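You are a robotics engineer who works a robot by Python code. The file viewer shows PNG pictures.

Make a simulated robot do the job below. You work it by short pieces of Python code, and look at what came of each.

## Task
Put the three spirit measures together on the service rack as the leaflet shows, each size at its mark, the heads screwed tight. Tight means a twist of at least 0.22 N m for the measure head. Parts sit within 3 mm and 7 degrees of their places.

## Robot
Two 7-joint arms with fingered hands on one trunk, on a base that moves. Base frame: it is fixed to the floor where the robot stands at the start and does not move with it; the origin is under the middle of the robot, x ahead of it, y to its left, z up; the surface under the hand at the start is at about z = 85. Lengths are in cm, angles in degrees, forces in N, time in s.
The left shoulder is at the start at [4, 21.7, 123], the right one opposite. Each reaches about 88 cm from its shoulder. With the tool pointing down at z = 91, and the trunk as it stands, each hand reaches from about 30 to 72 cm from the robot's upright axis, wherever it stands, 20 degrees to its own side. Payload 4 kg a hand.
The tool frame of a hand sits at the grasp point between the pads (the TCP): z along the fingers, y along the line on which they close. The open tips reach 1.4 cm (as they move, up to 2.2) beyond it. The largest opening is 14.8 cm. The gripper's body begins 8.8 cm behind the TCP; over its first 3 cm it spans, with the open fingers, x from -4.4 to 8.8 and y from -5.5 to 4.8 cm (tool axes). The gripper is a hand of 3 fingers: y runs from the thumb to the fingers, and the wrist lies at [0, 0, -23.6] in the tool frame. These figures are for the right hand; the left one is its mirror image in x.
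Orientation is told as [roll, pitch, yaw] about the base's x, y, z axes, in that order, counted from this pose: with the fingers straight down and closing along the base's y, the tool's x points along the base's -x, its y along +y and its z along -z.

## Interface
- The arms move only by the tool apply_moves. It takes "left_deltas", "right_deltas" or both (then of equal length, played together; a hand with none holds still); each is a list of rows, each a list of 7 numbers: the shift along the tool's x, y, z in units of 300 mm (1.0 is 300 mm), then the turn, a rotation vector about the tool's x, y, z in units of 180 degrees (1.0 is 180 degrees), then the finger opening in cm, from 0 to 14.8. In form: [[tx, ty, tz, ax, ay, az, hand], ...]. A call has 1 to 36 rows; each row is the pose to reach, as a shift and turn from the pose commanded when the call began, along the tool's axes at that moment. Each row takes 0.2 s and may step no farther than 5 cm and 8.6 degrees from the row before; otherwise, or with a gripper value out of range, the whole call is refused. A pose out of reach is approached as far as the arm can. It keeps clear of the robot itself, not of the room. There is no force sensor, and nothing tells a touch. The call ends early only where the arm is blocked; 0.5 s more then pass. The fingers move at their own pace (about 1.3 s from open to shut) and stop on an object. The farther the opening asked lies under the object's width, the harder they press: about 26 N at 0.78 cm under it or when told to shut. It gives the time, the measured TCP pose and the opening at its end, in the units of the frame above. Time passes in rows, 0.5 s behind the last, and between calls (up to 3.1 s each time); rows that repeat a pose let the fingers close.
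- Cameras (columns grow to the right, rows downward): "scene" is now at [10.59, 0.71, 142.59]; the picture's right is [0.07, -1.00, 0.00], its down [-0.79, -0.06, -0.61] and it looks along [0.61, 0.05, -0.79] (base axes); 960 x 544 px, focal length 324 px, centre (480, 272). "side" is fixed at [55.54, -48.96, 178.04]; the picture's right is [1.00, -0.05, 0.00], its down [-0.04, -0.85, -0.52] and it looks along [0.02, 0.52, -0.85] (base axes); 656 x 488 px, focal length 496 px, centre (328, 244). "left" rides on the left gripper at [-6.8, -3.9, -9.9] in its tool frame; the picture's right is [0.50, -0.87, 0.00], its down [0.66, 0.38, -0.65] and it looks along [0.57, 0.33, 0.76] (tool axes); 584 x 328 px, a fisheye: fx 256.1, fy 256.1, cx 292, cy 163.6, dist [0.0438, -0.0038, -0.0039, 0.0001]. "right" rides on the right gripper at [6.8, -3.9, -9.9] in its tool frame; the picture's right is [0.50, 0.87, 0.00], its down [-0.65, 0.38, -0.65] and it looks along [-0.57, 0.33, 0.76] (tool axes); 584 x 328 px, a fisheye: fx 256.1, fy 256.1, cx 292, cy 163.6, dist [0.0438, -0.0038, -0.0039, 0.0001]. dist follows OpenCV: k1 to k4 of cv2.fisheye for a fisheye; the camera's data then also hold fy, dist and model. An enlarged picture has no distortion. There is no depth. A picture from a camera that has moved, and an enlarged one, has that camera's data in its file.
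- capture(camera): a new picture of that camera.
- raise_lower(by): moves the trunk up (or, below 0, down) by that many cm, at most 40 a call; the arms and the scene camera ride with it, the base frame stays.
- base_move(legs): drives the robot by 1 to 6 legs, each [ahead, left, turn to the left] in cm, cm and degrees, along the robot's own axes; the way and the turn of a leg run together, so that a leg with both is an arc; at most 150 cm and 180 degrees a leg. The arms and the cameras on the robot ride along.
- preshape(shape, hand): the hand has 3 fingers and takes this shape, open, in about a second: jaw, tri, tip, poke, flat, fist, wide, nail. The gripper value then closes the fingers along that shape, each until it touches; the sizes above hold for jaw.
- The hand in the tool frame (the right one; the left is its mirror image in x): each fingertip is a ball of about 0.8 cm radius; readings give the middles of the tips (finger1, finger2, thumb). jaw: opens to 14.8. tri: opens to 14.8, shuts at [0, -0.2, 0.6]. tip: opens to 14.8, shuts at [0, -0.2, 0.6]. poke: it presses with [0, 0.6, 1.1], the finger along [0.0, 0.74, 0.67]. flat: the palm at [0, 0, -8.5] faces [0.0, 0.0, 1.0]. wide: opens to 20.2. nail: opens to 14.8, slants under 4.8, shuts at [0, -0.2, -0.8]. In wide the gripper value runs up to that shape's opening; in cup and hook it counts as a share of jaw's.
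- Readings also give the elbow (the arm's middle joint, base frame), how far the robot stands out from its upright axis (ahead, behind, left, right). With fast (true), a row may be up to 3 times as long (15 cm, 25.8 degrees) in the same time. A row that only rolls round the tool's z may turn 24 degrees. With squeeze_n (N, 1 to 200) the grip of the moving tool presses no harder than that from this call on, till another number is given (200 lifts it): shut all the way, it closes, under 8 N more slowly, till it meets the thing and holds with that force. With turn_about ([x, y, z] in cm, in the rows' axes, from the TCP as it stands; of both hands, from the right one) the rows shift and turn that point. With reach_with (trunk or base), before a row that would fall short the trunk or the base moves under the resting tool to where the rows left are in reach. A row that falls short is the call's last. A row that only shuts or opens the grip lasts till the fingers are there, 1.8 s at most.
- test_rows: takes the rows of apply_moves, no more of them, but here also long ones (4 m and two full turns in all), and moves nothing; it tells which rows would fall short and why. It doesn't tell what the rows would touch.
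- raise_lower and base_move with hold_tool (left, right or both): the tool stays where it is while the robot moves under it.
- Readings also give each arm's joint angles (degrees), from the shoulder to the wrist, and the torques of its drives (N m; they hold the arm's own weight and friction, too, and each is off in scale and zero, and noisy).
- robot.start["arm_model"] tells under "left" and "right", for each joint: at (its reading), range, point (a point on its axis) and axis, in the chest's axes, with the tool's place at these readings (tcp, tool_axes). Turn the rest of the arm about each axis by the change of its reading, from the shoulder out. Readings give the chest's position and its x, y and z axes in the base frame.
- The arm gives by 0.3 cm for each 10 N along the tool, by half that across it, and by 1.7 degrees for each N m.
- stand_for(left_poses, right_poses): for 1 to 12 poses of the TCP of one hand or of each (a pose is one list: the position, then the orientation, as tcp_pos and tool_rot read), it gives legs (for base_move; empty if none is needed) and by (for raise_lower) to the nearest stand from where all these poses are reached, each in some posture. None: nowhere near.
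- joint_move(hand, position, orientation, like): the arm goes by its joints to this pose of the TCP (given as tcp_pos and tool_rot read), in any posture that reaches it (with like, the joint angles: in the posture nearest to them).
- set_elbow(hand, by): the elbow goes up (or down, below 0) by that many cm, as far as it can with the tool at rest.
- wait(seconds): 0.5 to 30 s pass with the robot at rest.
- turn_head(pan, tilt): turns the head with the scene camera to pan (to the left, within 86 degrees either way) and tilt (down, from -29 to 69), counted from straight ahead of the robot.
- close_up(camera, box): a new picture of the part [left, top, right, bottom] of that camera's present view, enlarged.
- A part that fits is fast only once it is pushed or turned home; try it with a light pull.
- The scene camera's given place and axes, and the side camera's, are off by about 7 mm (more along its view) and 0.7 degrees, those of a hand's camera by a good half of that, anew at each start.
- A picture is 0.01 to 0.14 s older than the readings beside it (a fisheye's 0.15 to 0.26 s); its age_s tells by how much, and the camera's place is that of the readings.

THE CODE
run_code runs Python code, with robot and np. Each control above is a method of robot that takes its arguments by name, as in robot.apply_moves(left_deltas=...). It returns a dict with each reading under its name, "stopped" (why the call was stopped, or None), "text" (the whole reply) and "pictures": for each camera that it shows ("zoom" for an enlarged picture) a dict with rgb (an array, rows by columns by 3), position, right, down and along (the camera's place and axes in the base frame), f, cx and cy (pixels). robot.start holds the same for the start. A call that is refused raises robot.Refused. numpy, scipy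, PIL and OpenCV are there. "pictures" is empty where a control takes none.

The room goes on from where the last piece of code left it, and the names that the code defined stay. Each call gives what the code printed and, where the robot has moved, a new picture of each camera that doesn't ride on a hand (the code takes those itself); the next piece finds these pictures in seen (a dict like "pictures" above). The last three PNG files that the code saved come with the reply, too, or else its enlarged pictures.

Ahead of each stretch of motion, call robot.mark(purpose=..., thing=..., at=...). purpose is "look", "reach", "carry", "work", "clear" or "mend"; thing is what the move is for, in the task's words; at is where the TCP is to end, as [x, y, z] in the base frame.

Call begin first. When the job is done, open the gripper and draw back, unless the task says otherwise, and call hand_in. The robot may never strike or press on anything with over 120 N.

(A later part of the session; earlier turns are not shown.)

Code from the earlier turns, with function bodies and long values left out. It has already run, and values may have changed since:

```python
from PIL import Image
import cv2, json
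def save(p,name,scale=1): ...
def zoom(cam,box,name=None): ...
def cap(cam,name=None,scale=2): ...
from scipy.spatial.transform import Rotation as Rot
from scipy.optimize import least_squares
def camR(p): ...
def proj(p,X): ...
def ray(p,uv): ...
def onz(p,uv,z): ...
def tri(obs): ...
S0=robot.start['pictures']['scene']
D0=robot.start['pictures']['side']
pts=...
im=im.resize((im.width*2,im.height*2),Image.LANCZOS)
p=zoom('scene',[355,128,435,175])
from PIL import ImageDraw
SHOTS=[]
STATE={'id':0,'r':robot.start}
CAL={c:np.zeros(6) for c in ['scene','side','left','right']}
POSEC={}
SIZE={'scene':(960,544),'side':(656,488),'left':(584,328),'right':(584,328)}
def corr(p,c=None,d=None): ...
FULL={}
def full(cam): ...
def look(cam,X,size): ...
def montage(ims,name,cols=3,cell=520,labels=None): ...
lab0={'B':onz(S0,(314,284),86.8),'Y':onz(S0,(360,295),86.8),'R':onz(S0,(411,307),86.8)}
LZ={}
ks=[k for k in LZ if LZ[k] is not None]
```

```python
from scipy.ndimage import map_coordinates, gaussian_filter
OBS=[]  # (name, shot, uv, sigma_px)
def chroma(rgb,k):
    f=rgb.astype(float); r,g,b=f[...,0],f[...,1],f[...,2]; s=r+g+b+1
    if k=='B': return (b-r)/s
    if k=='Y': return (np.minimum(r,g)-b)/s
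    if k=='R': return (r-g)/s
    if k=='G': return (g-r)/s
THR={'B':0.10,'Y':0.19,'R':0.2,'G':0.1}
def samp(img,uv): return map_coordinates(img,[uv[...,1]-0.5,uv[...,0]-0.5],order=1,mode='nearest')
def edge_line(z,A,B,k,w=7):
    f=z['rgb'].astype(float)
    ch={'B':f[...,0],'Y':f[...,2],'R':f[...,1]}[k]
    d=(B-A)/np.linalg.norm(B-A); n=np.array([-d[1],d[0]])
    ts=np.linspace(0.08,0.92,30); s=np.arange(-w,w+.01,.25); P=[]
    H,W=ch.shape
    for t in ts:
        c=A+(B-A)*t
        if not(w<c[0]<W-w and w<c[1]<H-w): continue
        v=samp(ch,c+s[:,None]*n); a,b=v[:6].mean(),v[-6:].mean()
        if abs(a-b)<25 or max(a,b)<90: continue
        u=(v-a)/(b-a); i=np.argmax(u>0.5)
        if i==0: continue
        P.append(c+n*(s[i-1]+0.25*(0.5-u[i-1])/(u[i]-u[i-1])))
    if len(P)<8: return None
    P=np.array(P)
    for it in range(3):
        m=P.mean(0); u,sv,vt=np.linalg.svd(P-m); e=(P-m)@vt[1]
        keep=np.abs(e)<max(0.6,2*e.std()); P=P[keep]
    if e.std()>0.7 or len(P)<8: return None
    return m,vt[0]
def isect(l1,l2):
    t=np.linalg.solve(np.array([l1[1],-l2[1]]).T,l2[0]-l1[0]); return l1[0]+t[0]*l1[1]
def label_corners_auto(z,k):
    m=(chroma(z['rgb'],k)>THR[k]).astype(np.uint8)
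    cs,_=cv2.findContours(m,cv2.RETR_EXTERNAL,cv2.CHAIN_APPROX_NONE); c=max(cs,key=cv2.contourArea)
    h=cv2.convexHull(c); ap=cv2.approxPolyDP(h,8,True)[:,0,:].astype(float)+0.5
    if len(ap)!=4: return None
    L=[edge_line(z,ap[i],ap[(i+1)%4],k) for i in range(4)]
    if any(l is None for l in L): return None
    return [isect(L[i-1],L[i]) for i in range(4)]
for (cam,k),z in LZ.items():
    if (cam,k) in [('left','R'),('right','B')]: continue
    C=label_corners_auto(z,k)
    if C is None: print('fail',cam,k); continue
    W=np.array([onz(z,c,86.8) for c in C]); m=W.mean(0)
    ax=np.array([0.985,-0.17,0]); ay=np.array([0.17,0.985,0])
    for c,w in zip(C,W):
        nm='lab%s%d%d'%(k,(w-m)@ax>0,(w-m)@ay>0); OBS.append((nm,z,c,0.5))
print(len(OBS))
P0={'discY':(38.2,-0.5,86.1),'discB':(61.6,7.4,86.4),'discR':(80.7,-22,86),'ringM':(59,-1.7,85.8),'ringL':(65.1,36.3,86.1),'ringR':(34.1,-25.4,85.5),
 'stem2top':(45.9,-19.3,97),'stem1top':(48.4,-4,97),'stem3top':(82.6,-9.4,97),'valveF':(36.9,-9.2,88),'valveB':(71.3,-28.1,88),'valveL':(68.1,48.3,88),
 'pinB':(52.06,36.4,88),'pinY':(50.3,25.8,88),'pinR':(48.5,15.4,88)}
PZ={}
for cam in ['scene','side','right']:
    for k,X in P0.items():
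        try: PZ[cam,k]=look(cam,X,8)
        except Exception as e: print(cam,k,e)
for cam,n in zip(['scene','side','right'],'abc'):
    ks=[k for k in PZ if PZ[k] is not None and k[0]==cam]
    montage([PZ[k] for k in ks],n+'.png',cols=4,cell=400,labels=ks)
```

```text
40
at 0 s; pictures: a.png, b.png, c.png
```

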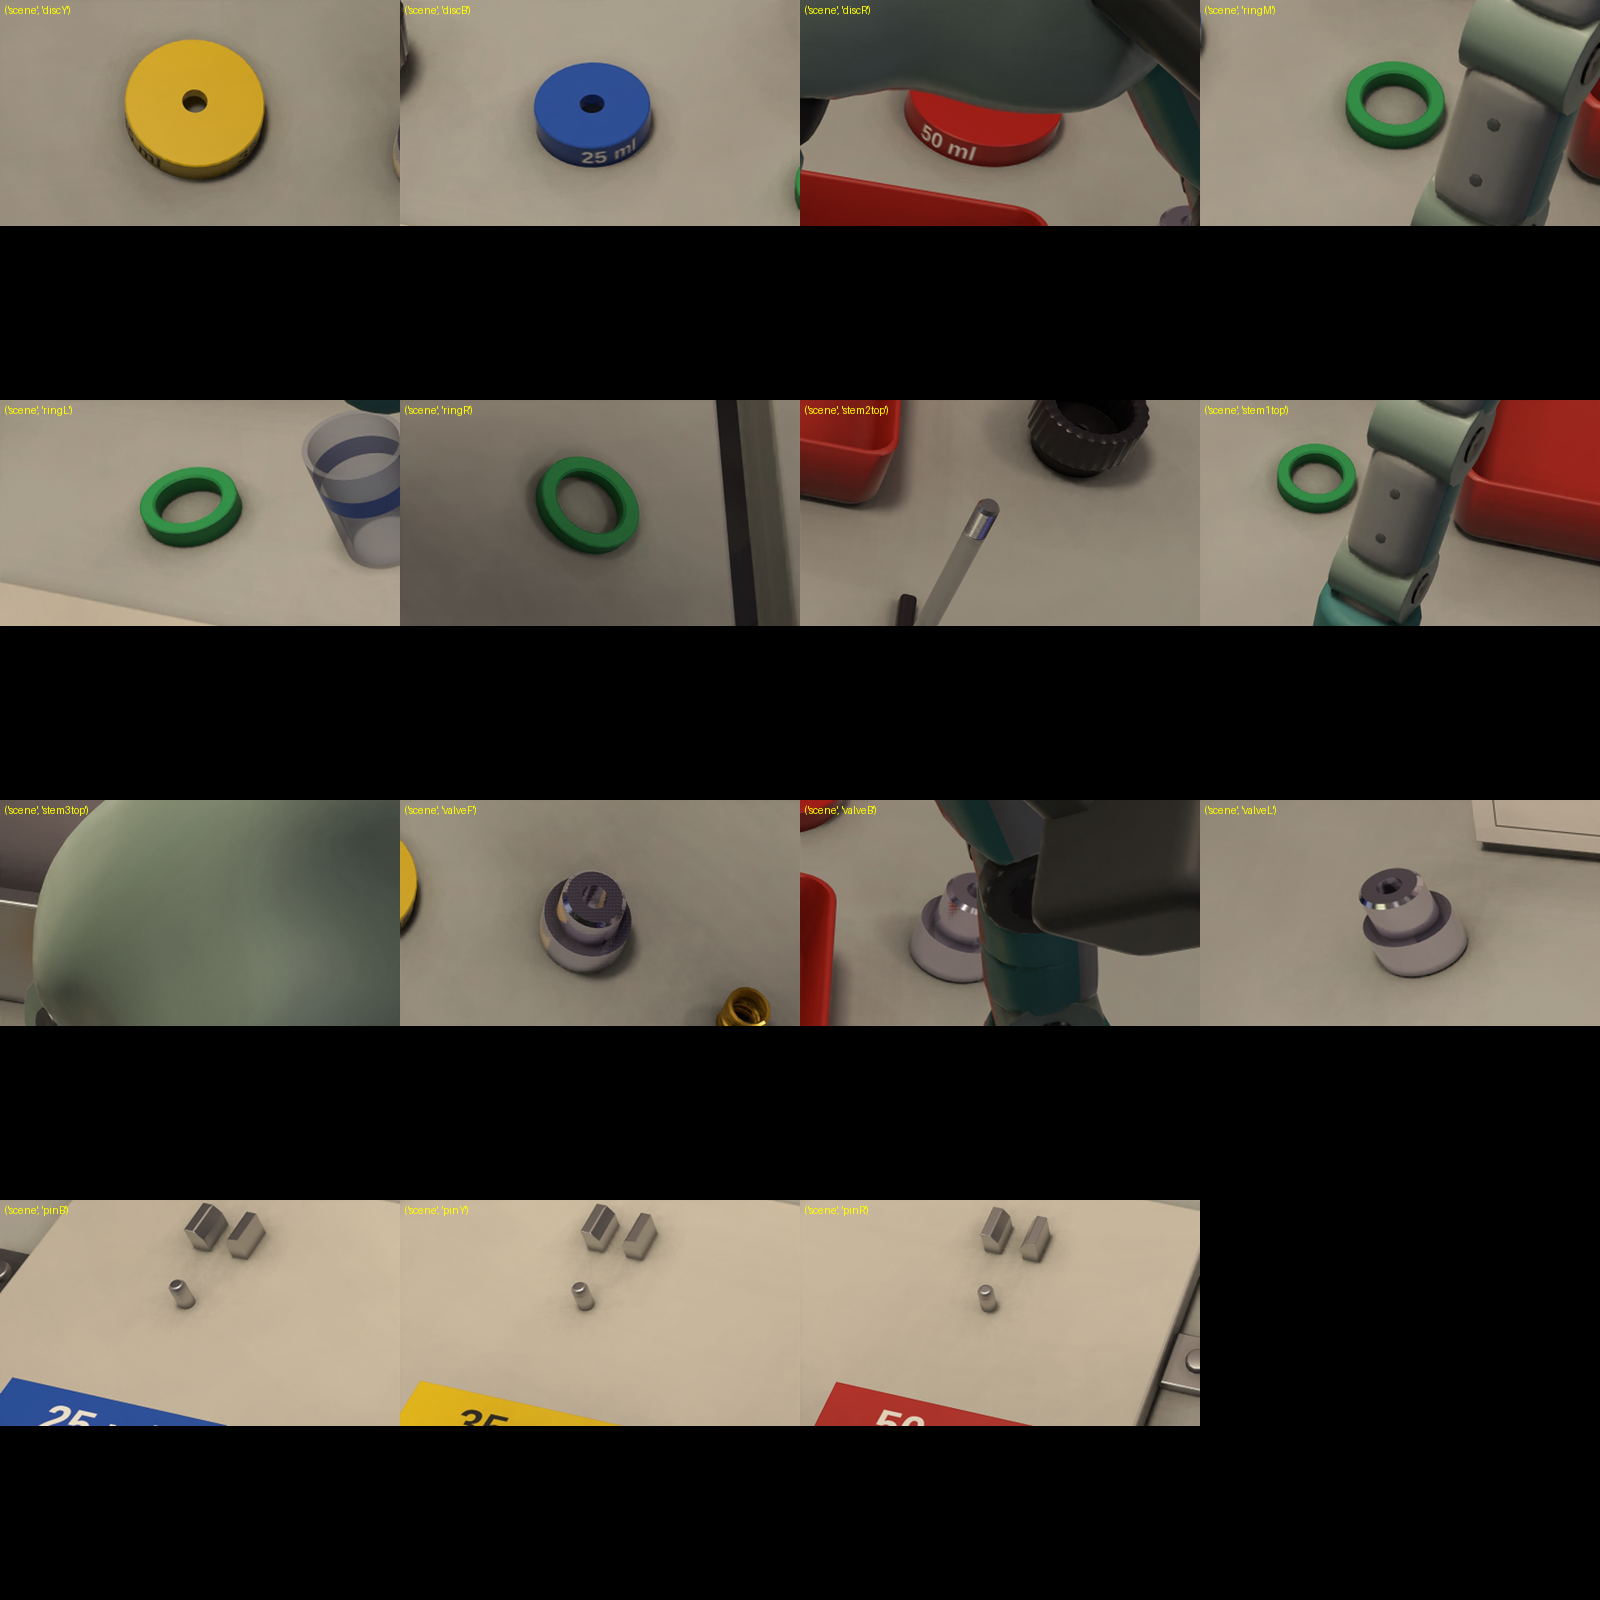

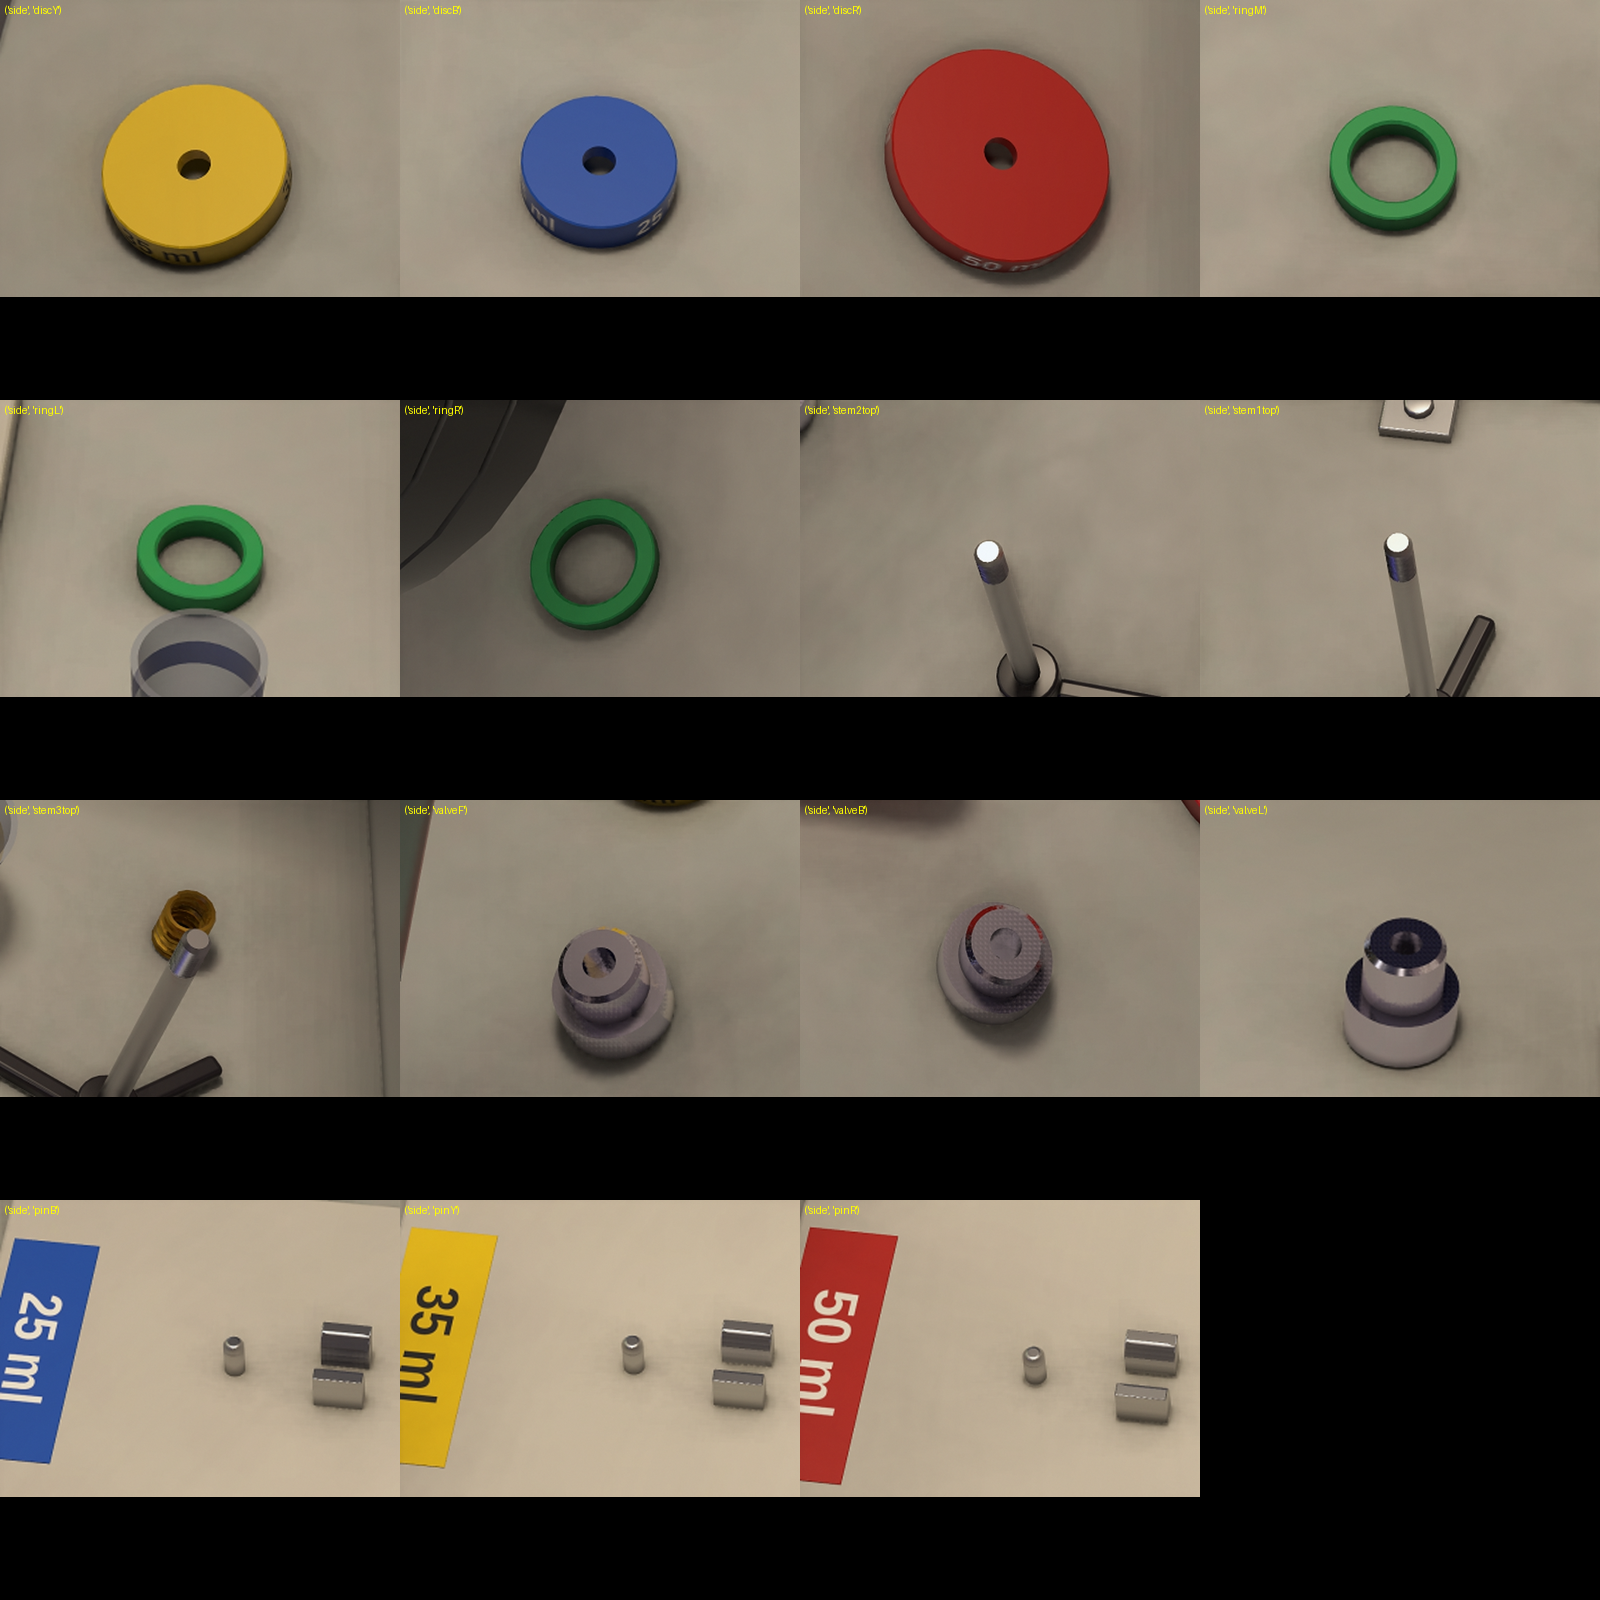

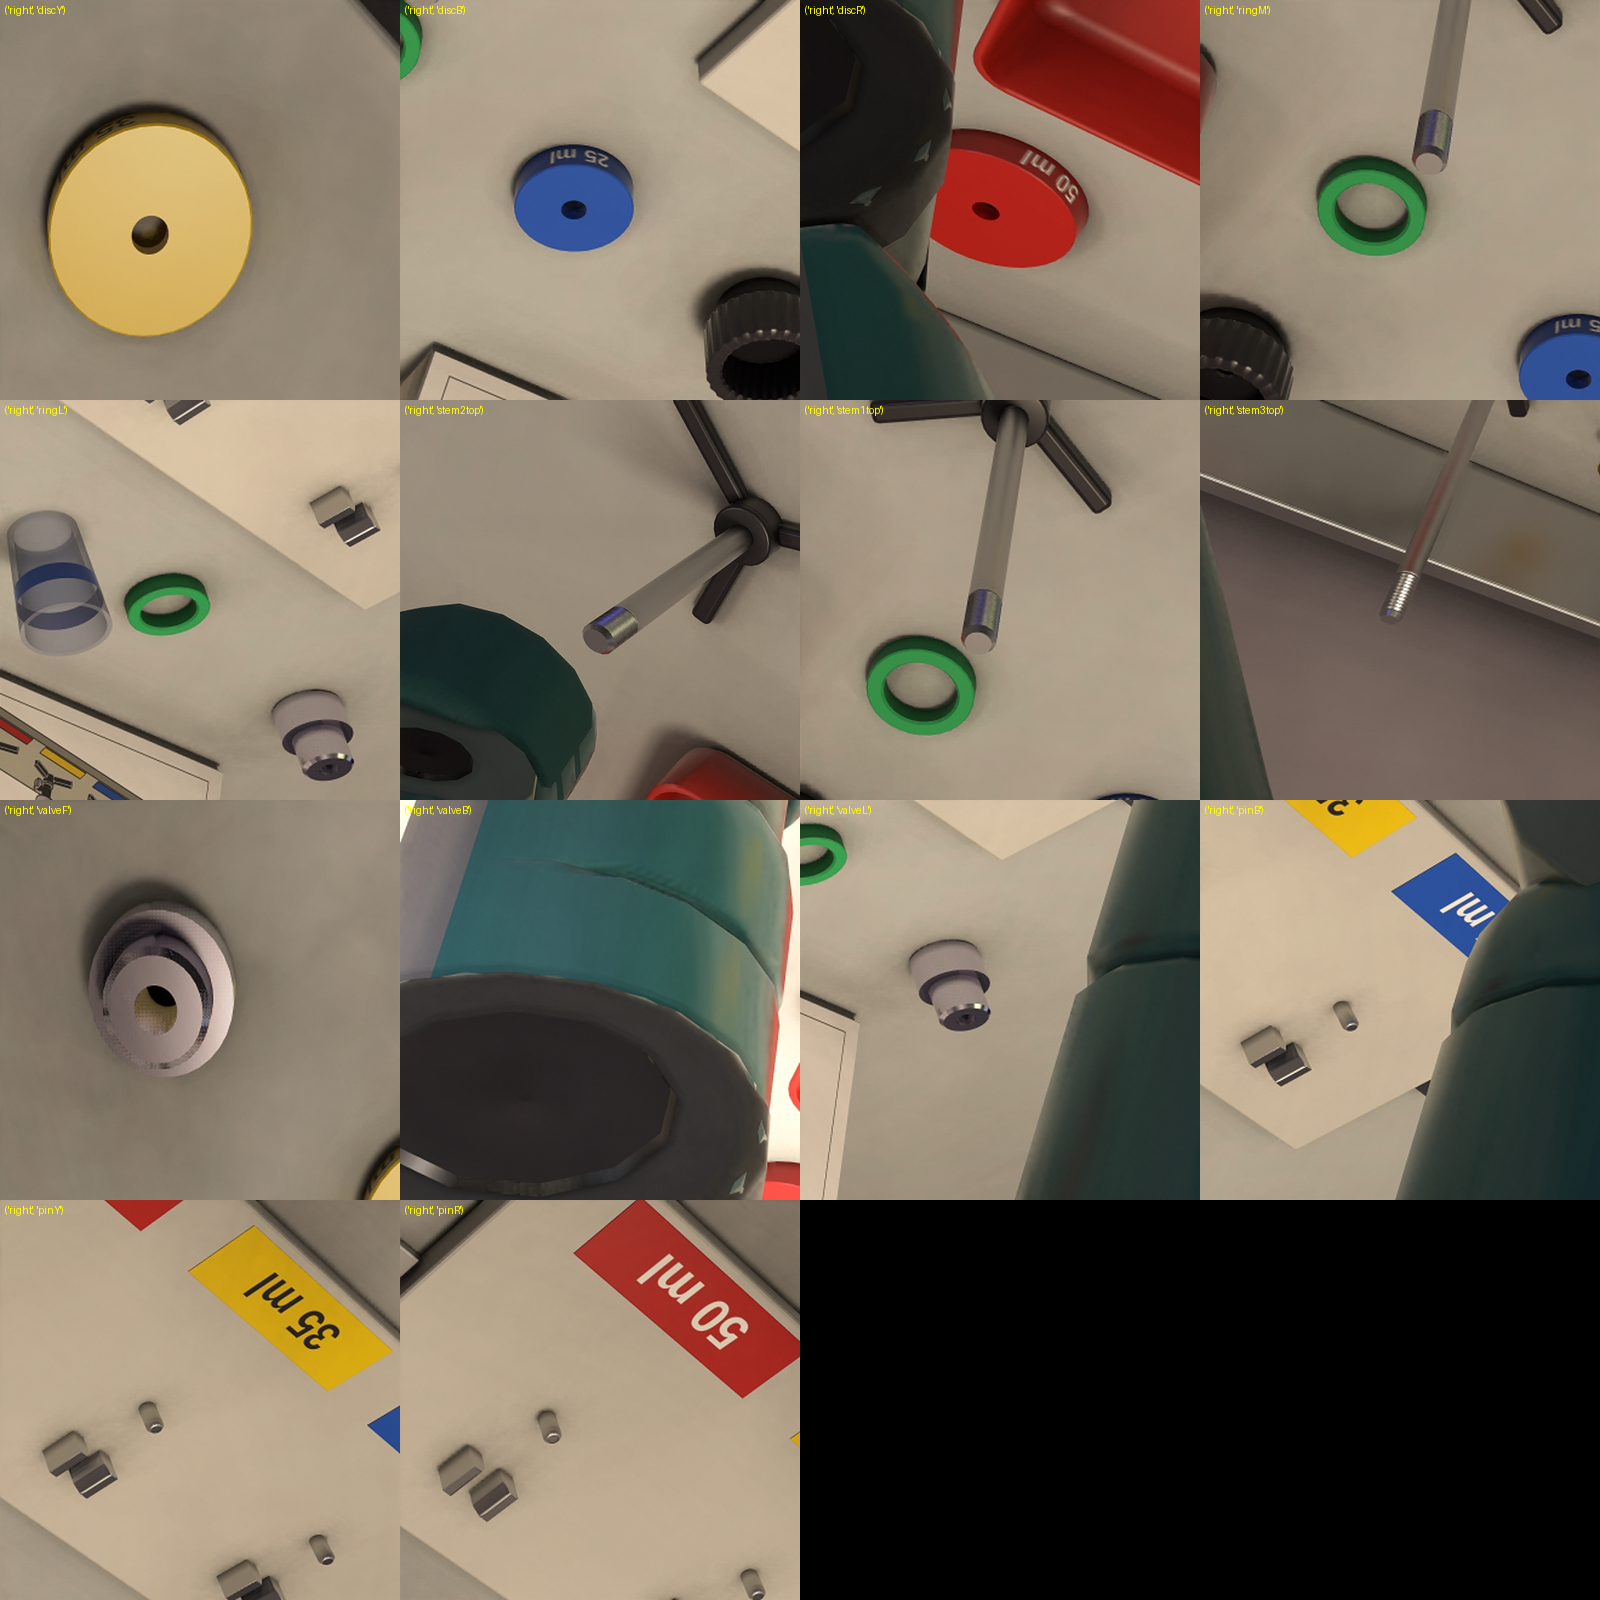

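```python
pk={'scene':{'discY':(195,101),'discB':(192,103.5),'ringM':(195,98.5),'ringL':(189,100.5),'ringR':(190,101.5),'stem2top':(188.5,107),'valveF':(194,96),'valveL':(189.5,86),'pinB':(177,84),'pinY':(179.5,86.5),'pinR':(185.5,89.5)},
'side':{'discY':(194,164.5),'discB':(199,160.5),'discR':(200.5,153),'ringM':(193.5,161.5),'ringL':(200,152),'ringR':(194,162),'stem2top':(187.5,151.5),'stem1top':(197.5,142.5),'stem3top':(196.5,139),'valveF':(199,163.5),'valveB':(206,143.5),'valveL':(205,142.5),'pinB':(233.5,140.5),'pinY':(232.5,139.5),'pinR':(233.5,151)},
'right':{'discY':(150,235),'discB':(173.5,210),'discR':(185.5,210.5),'ringM':(171.5,212),'ringL':(169,211),'stem2top':(198.5,239.5),'stem1top':(178.5,242.5),'stem3top':(190,219),'valveF':(155,210),'valveL':(166,218.5),'pinB':(151,227),'pinY':(156,229),'pinR':(153,238.5)}}
for cam in pk:
    for k,uv in pk[cam].items():
        z=PZ[cam,k]; s=max(z['rgb'].shape[:2])/400
        OBS.append((k,z,np.array(uv)*s,0.8*s))
PT={}
def zgroup(n):
    for g in ['lab','disc','ring','stem','valve','pin','head','spring','cup']:
        if n.startswith(g): return g
    return n
ZG={'lab':86.8,'disc':86.1,'ring':85.7,'stem':97,'valve':88,'pin':88,'head':88.5,'spring':87,'cup':90}
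TOOLOBS=[]  # (name, shot, uv, sigma, hand): point fixed in a tool frame
from scipy.sparse import lil_matrix
def BA(verbose=True):
    names=sorted({o[0] for o in OBS}); groups=sorted({zgroup(n) for n in names})
    for n in names:
        if n not in PT:
            o=[o for o in OBS if o[0]==n][0]; PT[n]=onz(corr(o[1]),o[2],ZG[zgroup(n)])
    cams=list(CAL); poses=sorted({(o[1]['cam'],o[1]['state']) for o in OBS if o[1]['cam']!='side'})
    x0=np.concatenate([CAL[c] for c in cams]+[POSEC.get(k,np.zeros(6)) for k in poses]+[PT[n][:2] for n in names]+[[ZG[g] for g in groups]])
    ic={c:6*i for i,c in enumerate(cams)}; ip={k:24+6*i for i,k in enumerate(poses)}; o0=24+6*len(poses)
    iN={n:o0+2*i for i,n in enumerate(names)}; ig={g:o0+2*len(names)+i for i,g in enumerate(groups)}
    R0=np.array([camR(o[1]) for o in OBS]); T0=np.array([o[1]['position'] for o in OBS]); F=np.array([o[1]['f'] for o in OBS]); C=np.array([[o[1]['cx'],o[1]['cy']] for o in OBS])
    UV=np.array([o[2] for o in OBS]); SG=np.array([o[3] for o in OBS])
    IC=np.array([ic[o[1]['cam']] for o in OBS])[:,None]+np.arange(6)
    IP=np.array([ip.get((o[1]['cam'],o[1]['state']),0) for o in OBS])[:,None]+np.arange(6); HP=np.array([o[1]['cam']!='side' for o in OBS])[:,None]
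    IX=np.array([[iN[o[0]],iN[o[0]]+1,ig[zgroup(o[0])]] for o in OBS])
    sc={'scene':[.009]*3+[.5,.5,.8],'side':[.009]*3+[.5,.5,.8],'left':[.005]*3+[.3,.3,.45],'right':[.005]*3+[.3,.3,.45]}
    sg=np.concatenate([sc[c] for c in cams]+[PSIG]*len(poses))
    def rp(x):
        v=x[IC]+x[IP]*HP
        q=np.einsum('nij,nj->ni',R0,x[IX]-T0)-v[:,3:]
        q=Rot.from_rotvec(-v[:,:3]).apply(q)
        return (C+F[:,None]*q[:,:2]/q[:,2:]-UV)
    def res(x):
        e=(rp(x)/SG[:,None]).ravel(); e=np.sign(e)*np.sqrt(2*4*(np.sqrt(1+e**2/4)-1))
        return np.concatenate([e,x[:o0]/sg])
    s=least_squares(res,x0,x_scale='jac',method='lm')
    x=s.x; cov=np.linalg.inv(s.jac.T@s.jac); sd=np.sqrt(np.diag(cov))
    for c in cams: CAL[c]=x[ic[c]:ic[c]+6].copy()
    for k in poses: POSEC[k]=x[ip[k]:ip[k]+6].copy()
    for g in groups: ZG[g]=x[ig[g]]
    for n in names: PT[n]=np.array([x[iN[n]],x[iN[n]+1],ZG[zgroup(n)]])
    e=rp(x); en=np.linalg.norm(e,axis=1)/SG
    if verbose:
        print('rms',np.sqrt((en**2).mean()/2),'n',len(OBS))
        for c in cams: print(c,np.degrees(CAL[c][:3]),CAL[c][3:],'sd',np.degrees(sd[ic[c]:ic[c]+3]),sd[ic[c]+3:ic[c]+6])
        for i in np.argsort(-en)[:4]: print('  worst',OBS[i][0],OBS[i][1]['cam'],OBS[i][1]['state'],e[i])
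        for n in names:
            if verbose==2 or not n.startswith('lab'): print(n,PT[n],sd[[iN[n],iN[n]+1,ig[zgroup(n)]]])
    return e
PSIG=[.0015]*3+[.04]*3
e=BA(2)
```

```text
rms 0.4767056718054445 n 79
scene [-0.35  0.01 -0.14] [ 0.5  -0.17  0.32] sd [0.12 0.15 0.16] [0.22 0.24 0.33]
side [-0.04  0.17  0.06] [ 0.36 -0.06  0.04] sd [0.07 0.12 0.15] [0.3  0.25 0.58]
left [ 0.06 -0.37 -0.11] [ 0.01 -0.07 -0.79] sd [0.24 0.2  0.18] [0.25 0.23 0.25]
right [ 0.09  0.07 -0.2 ] [ 0.5  -0.33  0.04] sd [0.1  0.14 0.15] [0.2  0.22 0.25]
  worst pinB side 0 [0.07 2.1 ]
  worst ringM right 0 [0.59 1.71]
  worst pinR side 0 [-0.58  1.84]
  worst pinY side 0 [-0.41  1.88]
discB [62.2   7.27 85.83] [0.29 0.23 0.4 ]
discR [ 81.37 -22.12  85.83] [0.4 0.3 0.4]
discY [38.57 -0.83 85.83] [0.22 0.2  0.4 ]
labB00 [45.99 34.7  85.94] [0.26 0.35 0.4 ]
labB01 [47.44 43.   85.94] [0.27 0.41 0.4 ]
labB10 [48.46 34.27 85.94] [0.26 0.35 0.4 ]
labB11 [49.9  42.56 85.94] [0.28 0.41 0.4 ]
labR00 [42.2  13.   85.94] [0.23 0.23 0.4 ]
labR01 [43.65 21.3  85.94] [0.24 0.27 0.4 ]
labR10 [44.67 12.57 85.94] [0.23 0.23 0.4 ]
labR11 [46.12 20.87 85.94] [0.24 0.27 0.4 ]
labY00 [44.09 23.85 85.94] [0.24 0.29 0.4 ]
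labY01 [45.55 32.16 85.94] [0.25 0.34 0.4 ]
labY10 [46.57 23.42 85.94] [0.24 0.29 0.4 ]
labY11 [48.02 31.72 85.94] [0.26 0.33 0.4 ]
pinB [53.72 37.61 87.04] [0.28 0.37 0.4 ]
pinR [49.94 15.94 87.04] [0.24 0.25 0.4 ]
pinY [51.83 26.78 87.04] [0.26 0.31 0.4 ]
ringL [65.91 36.65 85.44] [0.33 0.38 0.41]
ringM [59.46 -2.01 85.44] [0.27 0.22 0.41]
ringR [ 34.44 -25.74  85.44] [0.23 0.28 0.41]
stem1top [48.88 -3.84 97.07] [0.23 0.21 0.34]
stem2top [ 46.08 -19.49  97.07] [0.22 0.25 0.34]
stem3top [83.36 -9.12 97.07] [0.41 0.26 0.34]
valveB [ 72.08 -28.01  87.93] [0.34 0.31 0.39]
valveF [37.43 -9.62 87.93] [0.22 0.21 0.39]
valveL [69.   48.51 87.93] [0.36 0.46 0.39]
at 0 s; pictures: none, as the robot has not moved
```

```python
ZT=84.85
def circ(c,r,ax=(0,0,1),n=72):
    ax=np.asarray(ax,float); ax=ax/np.linalg.norm(ax); a=np.cross(ax,[0,1,0.01]); a/=np.linalg.norm(a); b=np.cross(ax,a)
    t=np.linspace(0,2*np.pi,n,endpoint=False); return np.asarray(c)+r*(np.cos(t)[:,None]*a+np.sin(t)[:,None]*b)
def overlay(z,curves,crop=None,size=520,cam=None,col=(0,255,255)):
    p=corr(z) if cam is None else cam; im=Image.fromarray(z['rgb'])
    if crop is None: x0,y0,w=0,0,max(im.size)
    else:
        X,sz=crop; c=proj(p,np.asarray(X,float)); d=(np.asarray(X)-p['position'])@camR(p)[2]; w=p['f']*sz/d; x0,y0=c[0]-w/2,c[1]-w/2
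    s=size/w
    im=im.transform((size,size),Image.AFFINE,(1/s,0,x0,0,1/s,y0),Image.BICUBIC)
    dr=ImageDraw.Draw(im)
    for C in curves:
        for u in (proj(p,np.atleast_2d(C))-[x0,y0])*s: dr.rectangle([u[0]-0.6,u[1]-0.6,u[0]+0.5,u[1]+0.5],fill=col)
    im.info['map']=(x0,y0,s,z)
    return im
PROF={'discB':[(2.05,1.0),(2.05,0),(.43,1.0)],'discY':[(2.35,1.0),(2.35,0),(.43,1.0)],'discR':[(2.85,1.0),(2.85,0),(.43,1.0)],
'ring':[(1.55,.6),(1.55,0),(1.1,.6)],'valve':[(1.5,0),(1.5,1.5),(1.05,1.5),(1.05,2.9),(.43,3.08)],
'stem':[(.35,12.0),(.35,10.8),(.35,1.3),(.85,1.3),(.85,0)],'spring':[(.75,0),(.75,2.0),(.55,2.0)],
'head':[(2.2,3.3),(1.6,3.3),(2.2,1.0),(1.5,0),(.43,1.3)],'cupB':[(1.5,0),(1.8,5)],'cupY':[(1.5,0),(2.1,5)],'cupR':[(1.5,0),(2.6,5)]}
def prof(name,xy,z0=None,ax=(0,0,1)):
    z0=ZT if z0 is None else z0; ax=np.asarray(ax,float)
    return [circ(np.array([xy[0],xy[1],z0])+ax*h,r,ax) for r,h in PROF[name]]
ims=[]
for kind,n in [('discY','discY'),('ring','ringM'),('valve','valveL')]:
    for cam in ['scene','side','right']:
        ims.append(overlay(PZ[cam,n],prof(kind,PT[n]),crop=(PT[n]-[0,0,.5 if kind!='valve' else 1.5],6)))
montage(ims,'a.png')
ims=[]
XY={'springL':onz(corr(FULL['side',0]),(260.3,118.3),ZT+1),'headL':onz(corr(FULL['side',0]),(349,201),ZT+3.3),'cupB':onz(corr(FULL['side',0]),(349.5,156),ZT+5)}
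for kind,n in [('spring','springL'),('head','headL'),('cupB','cupB')]:
    for cam in ['scene','side','left' if kind=='spring' else 'right']:
        X=np.r_[XY[n][:2],ZT+2]
        PZ[cam,n]=look(cam,X,9)
        ims.append(overlay(PZ[cam,n],prof(kind,X),crop=(X,8 if kind!='spring' else 5)))
montage(ims,'b.png')
```

```text
at 0 s; pictures: a.png, b.png
```

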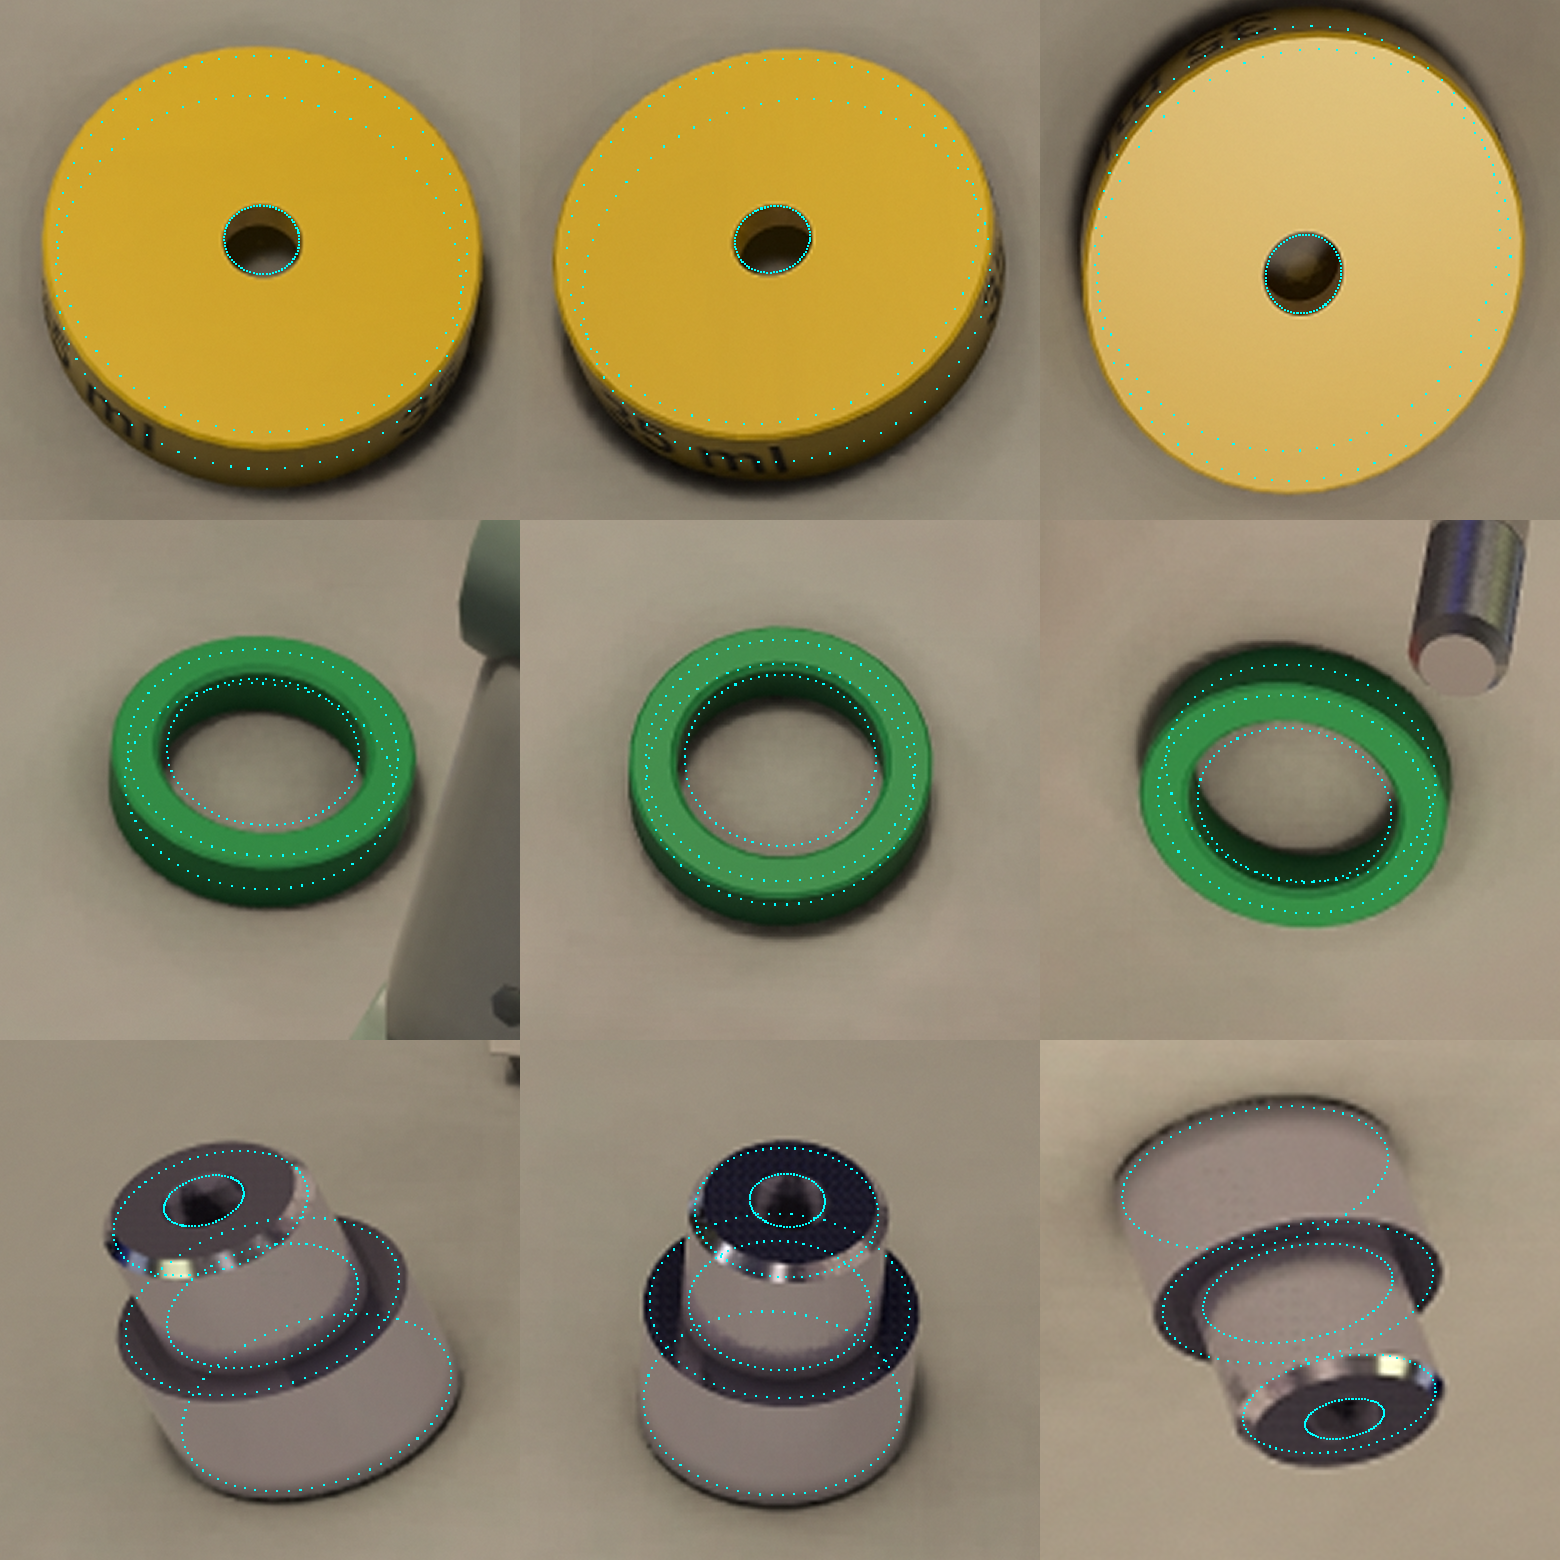

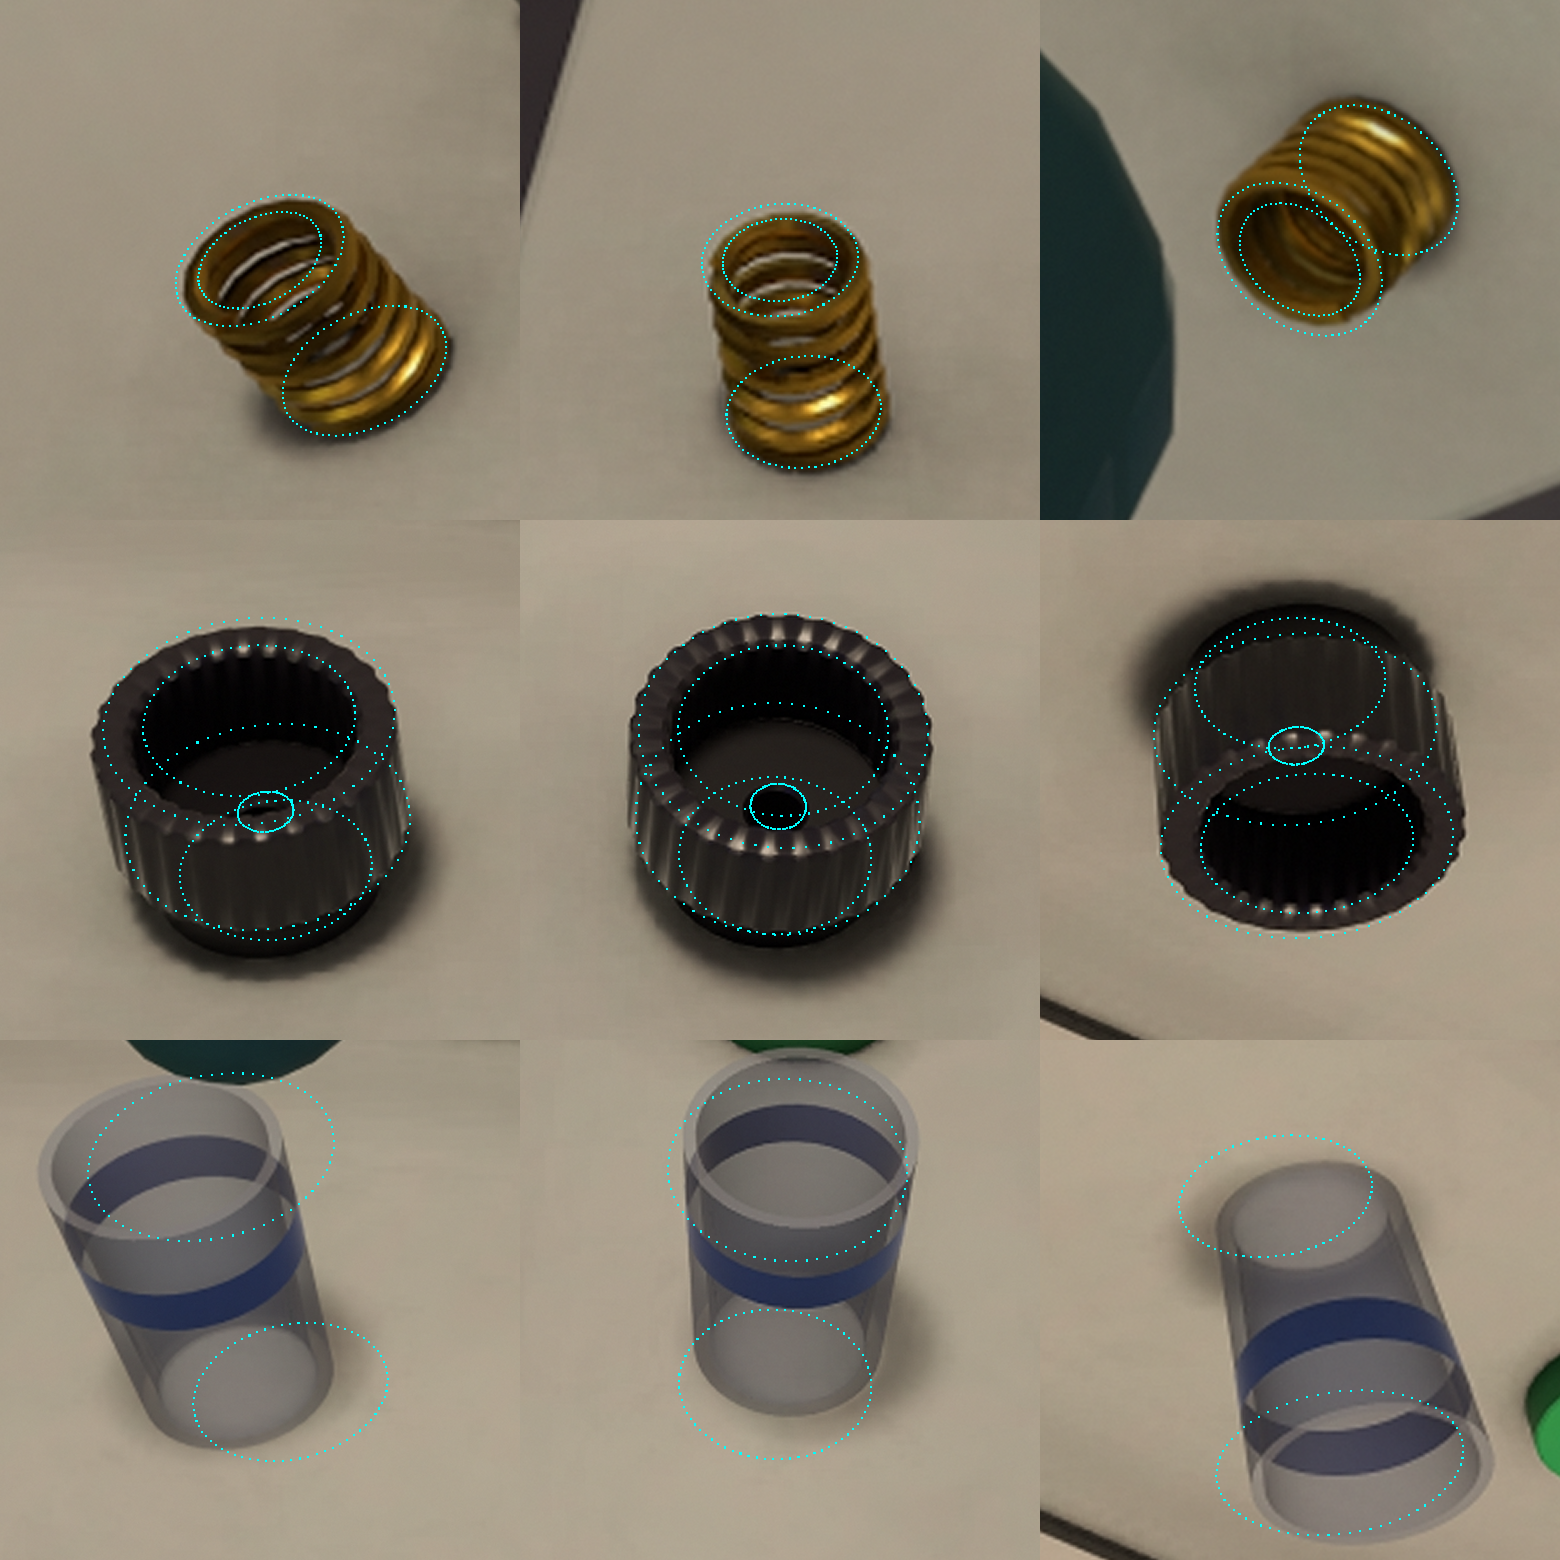

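```python
def pick(ims,i,uv,cols=3,cell=520):
    x0,y0,s,z=ims[i].info['map']; u=np.array(uv,float)-[(i%cols)*cell,(i//cols)*cell]
    u=u*ims[i].size[0]/cell
    return z,u/s+[x0,y0]
def addobs(name,ims,picks,sig=1.5,cols=3,cell=520):
    for i,uv in picks:
        z,u=pick(ims,i,uv,cols,cell); OBS.append((name,z,u,max(0.6,sig/ims[i].info['map'][2])))
addobs('springL',ims,[(0,(268,262)),(1,(787,266)),(2,(1300,254))],3)
addobs('headL',ims,[(3,(245,731)),(4,(781,733)),(5,(1312,832))],2)
addobs('cupB',ims,[(6,(161,1156)),(7,(801,1137)),(8,(1373,1470))],2)
e=BA(False); print({k:PT[k] for k in ['springL','headL','cupB']},ZG)
ZT=84.74
PROF.update({'discY':[(2.5,1.1),(2.5,0),(.45,1.1)],'ring':[(1.75,.7),(1.75,0),(1.2,.7)],'valve':[(1.6,0),(1.6,1.6),(1.13,1.6),(1.13,3.0),(.44,3.2)],
'spring':[(.77,0),(.77,2.0),(.6,2.0)],'head':[(2.32,3.2),(1.75,3.2),(2.32,1.1),(1.7,0),(.45,1.2)],'cupB':[(1.45,0),(1.82,5)],
'stem':[(.25,12.33),(.38,12.1),(.38,10.8),(.38,1.4),(.9,1.4),(.9,0)]})
ims=[]
for n,cams in [('stem2top',['scene','side','right']),('stem1top',['side','right']),('stem3top',['side','right'])]:
    for cam in cams:
        X=np.r_[PT[n][:2],ZT+1]; z=look(cam,X,12); PZ[cam,n+'foot']=z
        ims.append(overlay(z,prof('stem',X),crop=(X,11)))
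for cam in ['scene','right']:
    X=PT['stem2top']-[0,0,1]; ims.append(overlay(PZ[cam,'stem2top'],prof('stem',X),crop=(X,4)))
montage(ims,'a.png'); imsS=ims
ims=[]
for n in ['pinR','pinB']:
  for cam in ['scene','side','right' if n=='pinR' else 'left']:
    X=PT[n]+[1.3,-.2,-.5]; z=look(cam,X,6); PZ[cam,n+'j']=z
    ims.append(overlay(z,[circ(PT[n],.15),circ(PT[n]-[0,0,.2],.25),circ(np.r_[PT[n][:2],ZG['lab']],.25)],crop=(X,5.5)))
montage(ims,'b.png'); imsJ=ims
```

```text
{'springL': array([43.34, 45.45, 86.75]), 'headL': array([63.97, 16.62, 87.89]), 'cupB': array([65.15, 29.15, 89.47])} {'lab': np.float64(85.93069698540715), 'disc': np.float64(85.8182788272758), 'ring': np.float64(85.42958158842937), 'stem': np.float64(97.05693318561859), 'valve': np.float64(87.9233638802049), 'pin': np.float64(87.0307077438966), 'head': np.float64(87.89232646294532), 'spring': np.float64(86.7538796510358), 'cup': np.float64(89.47092440113798)}
at 0 s; pictures: a.png, b.png
```

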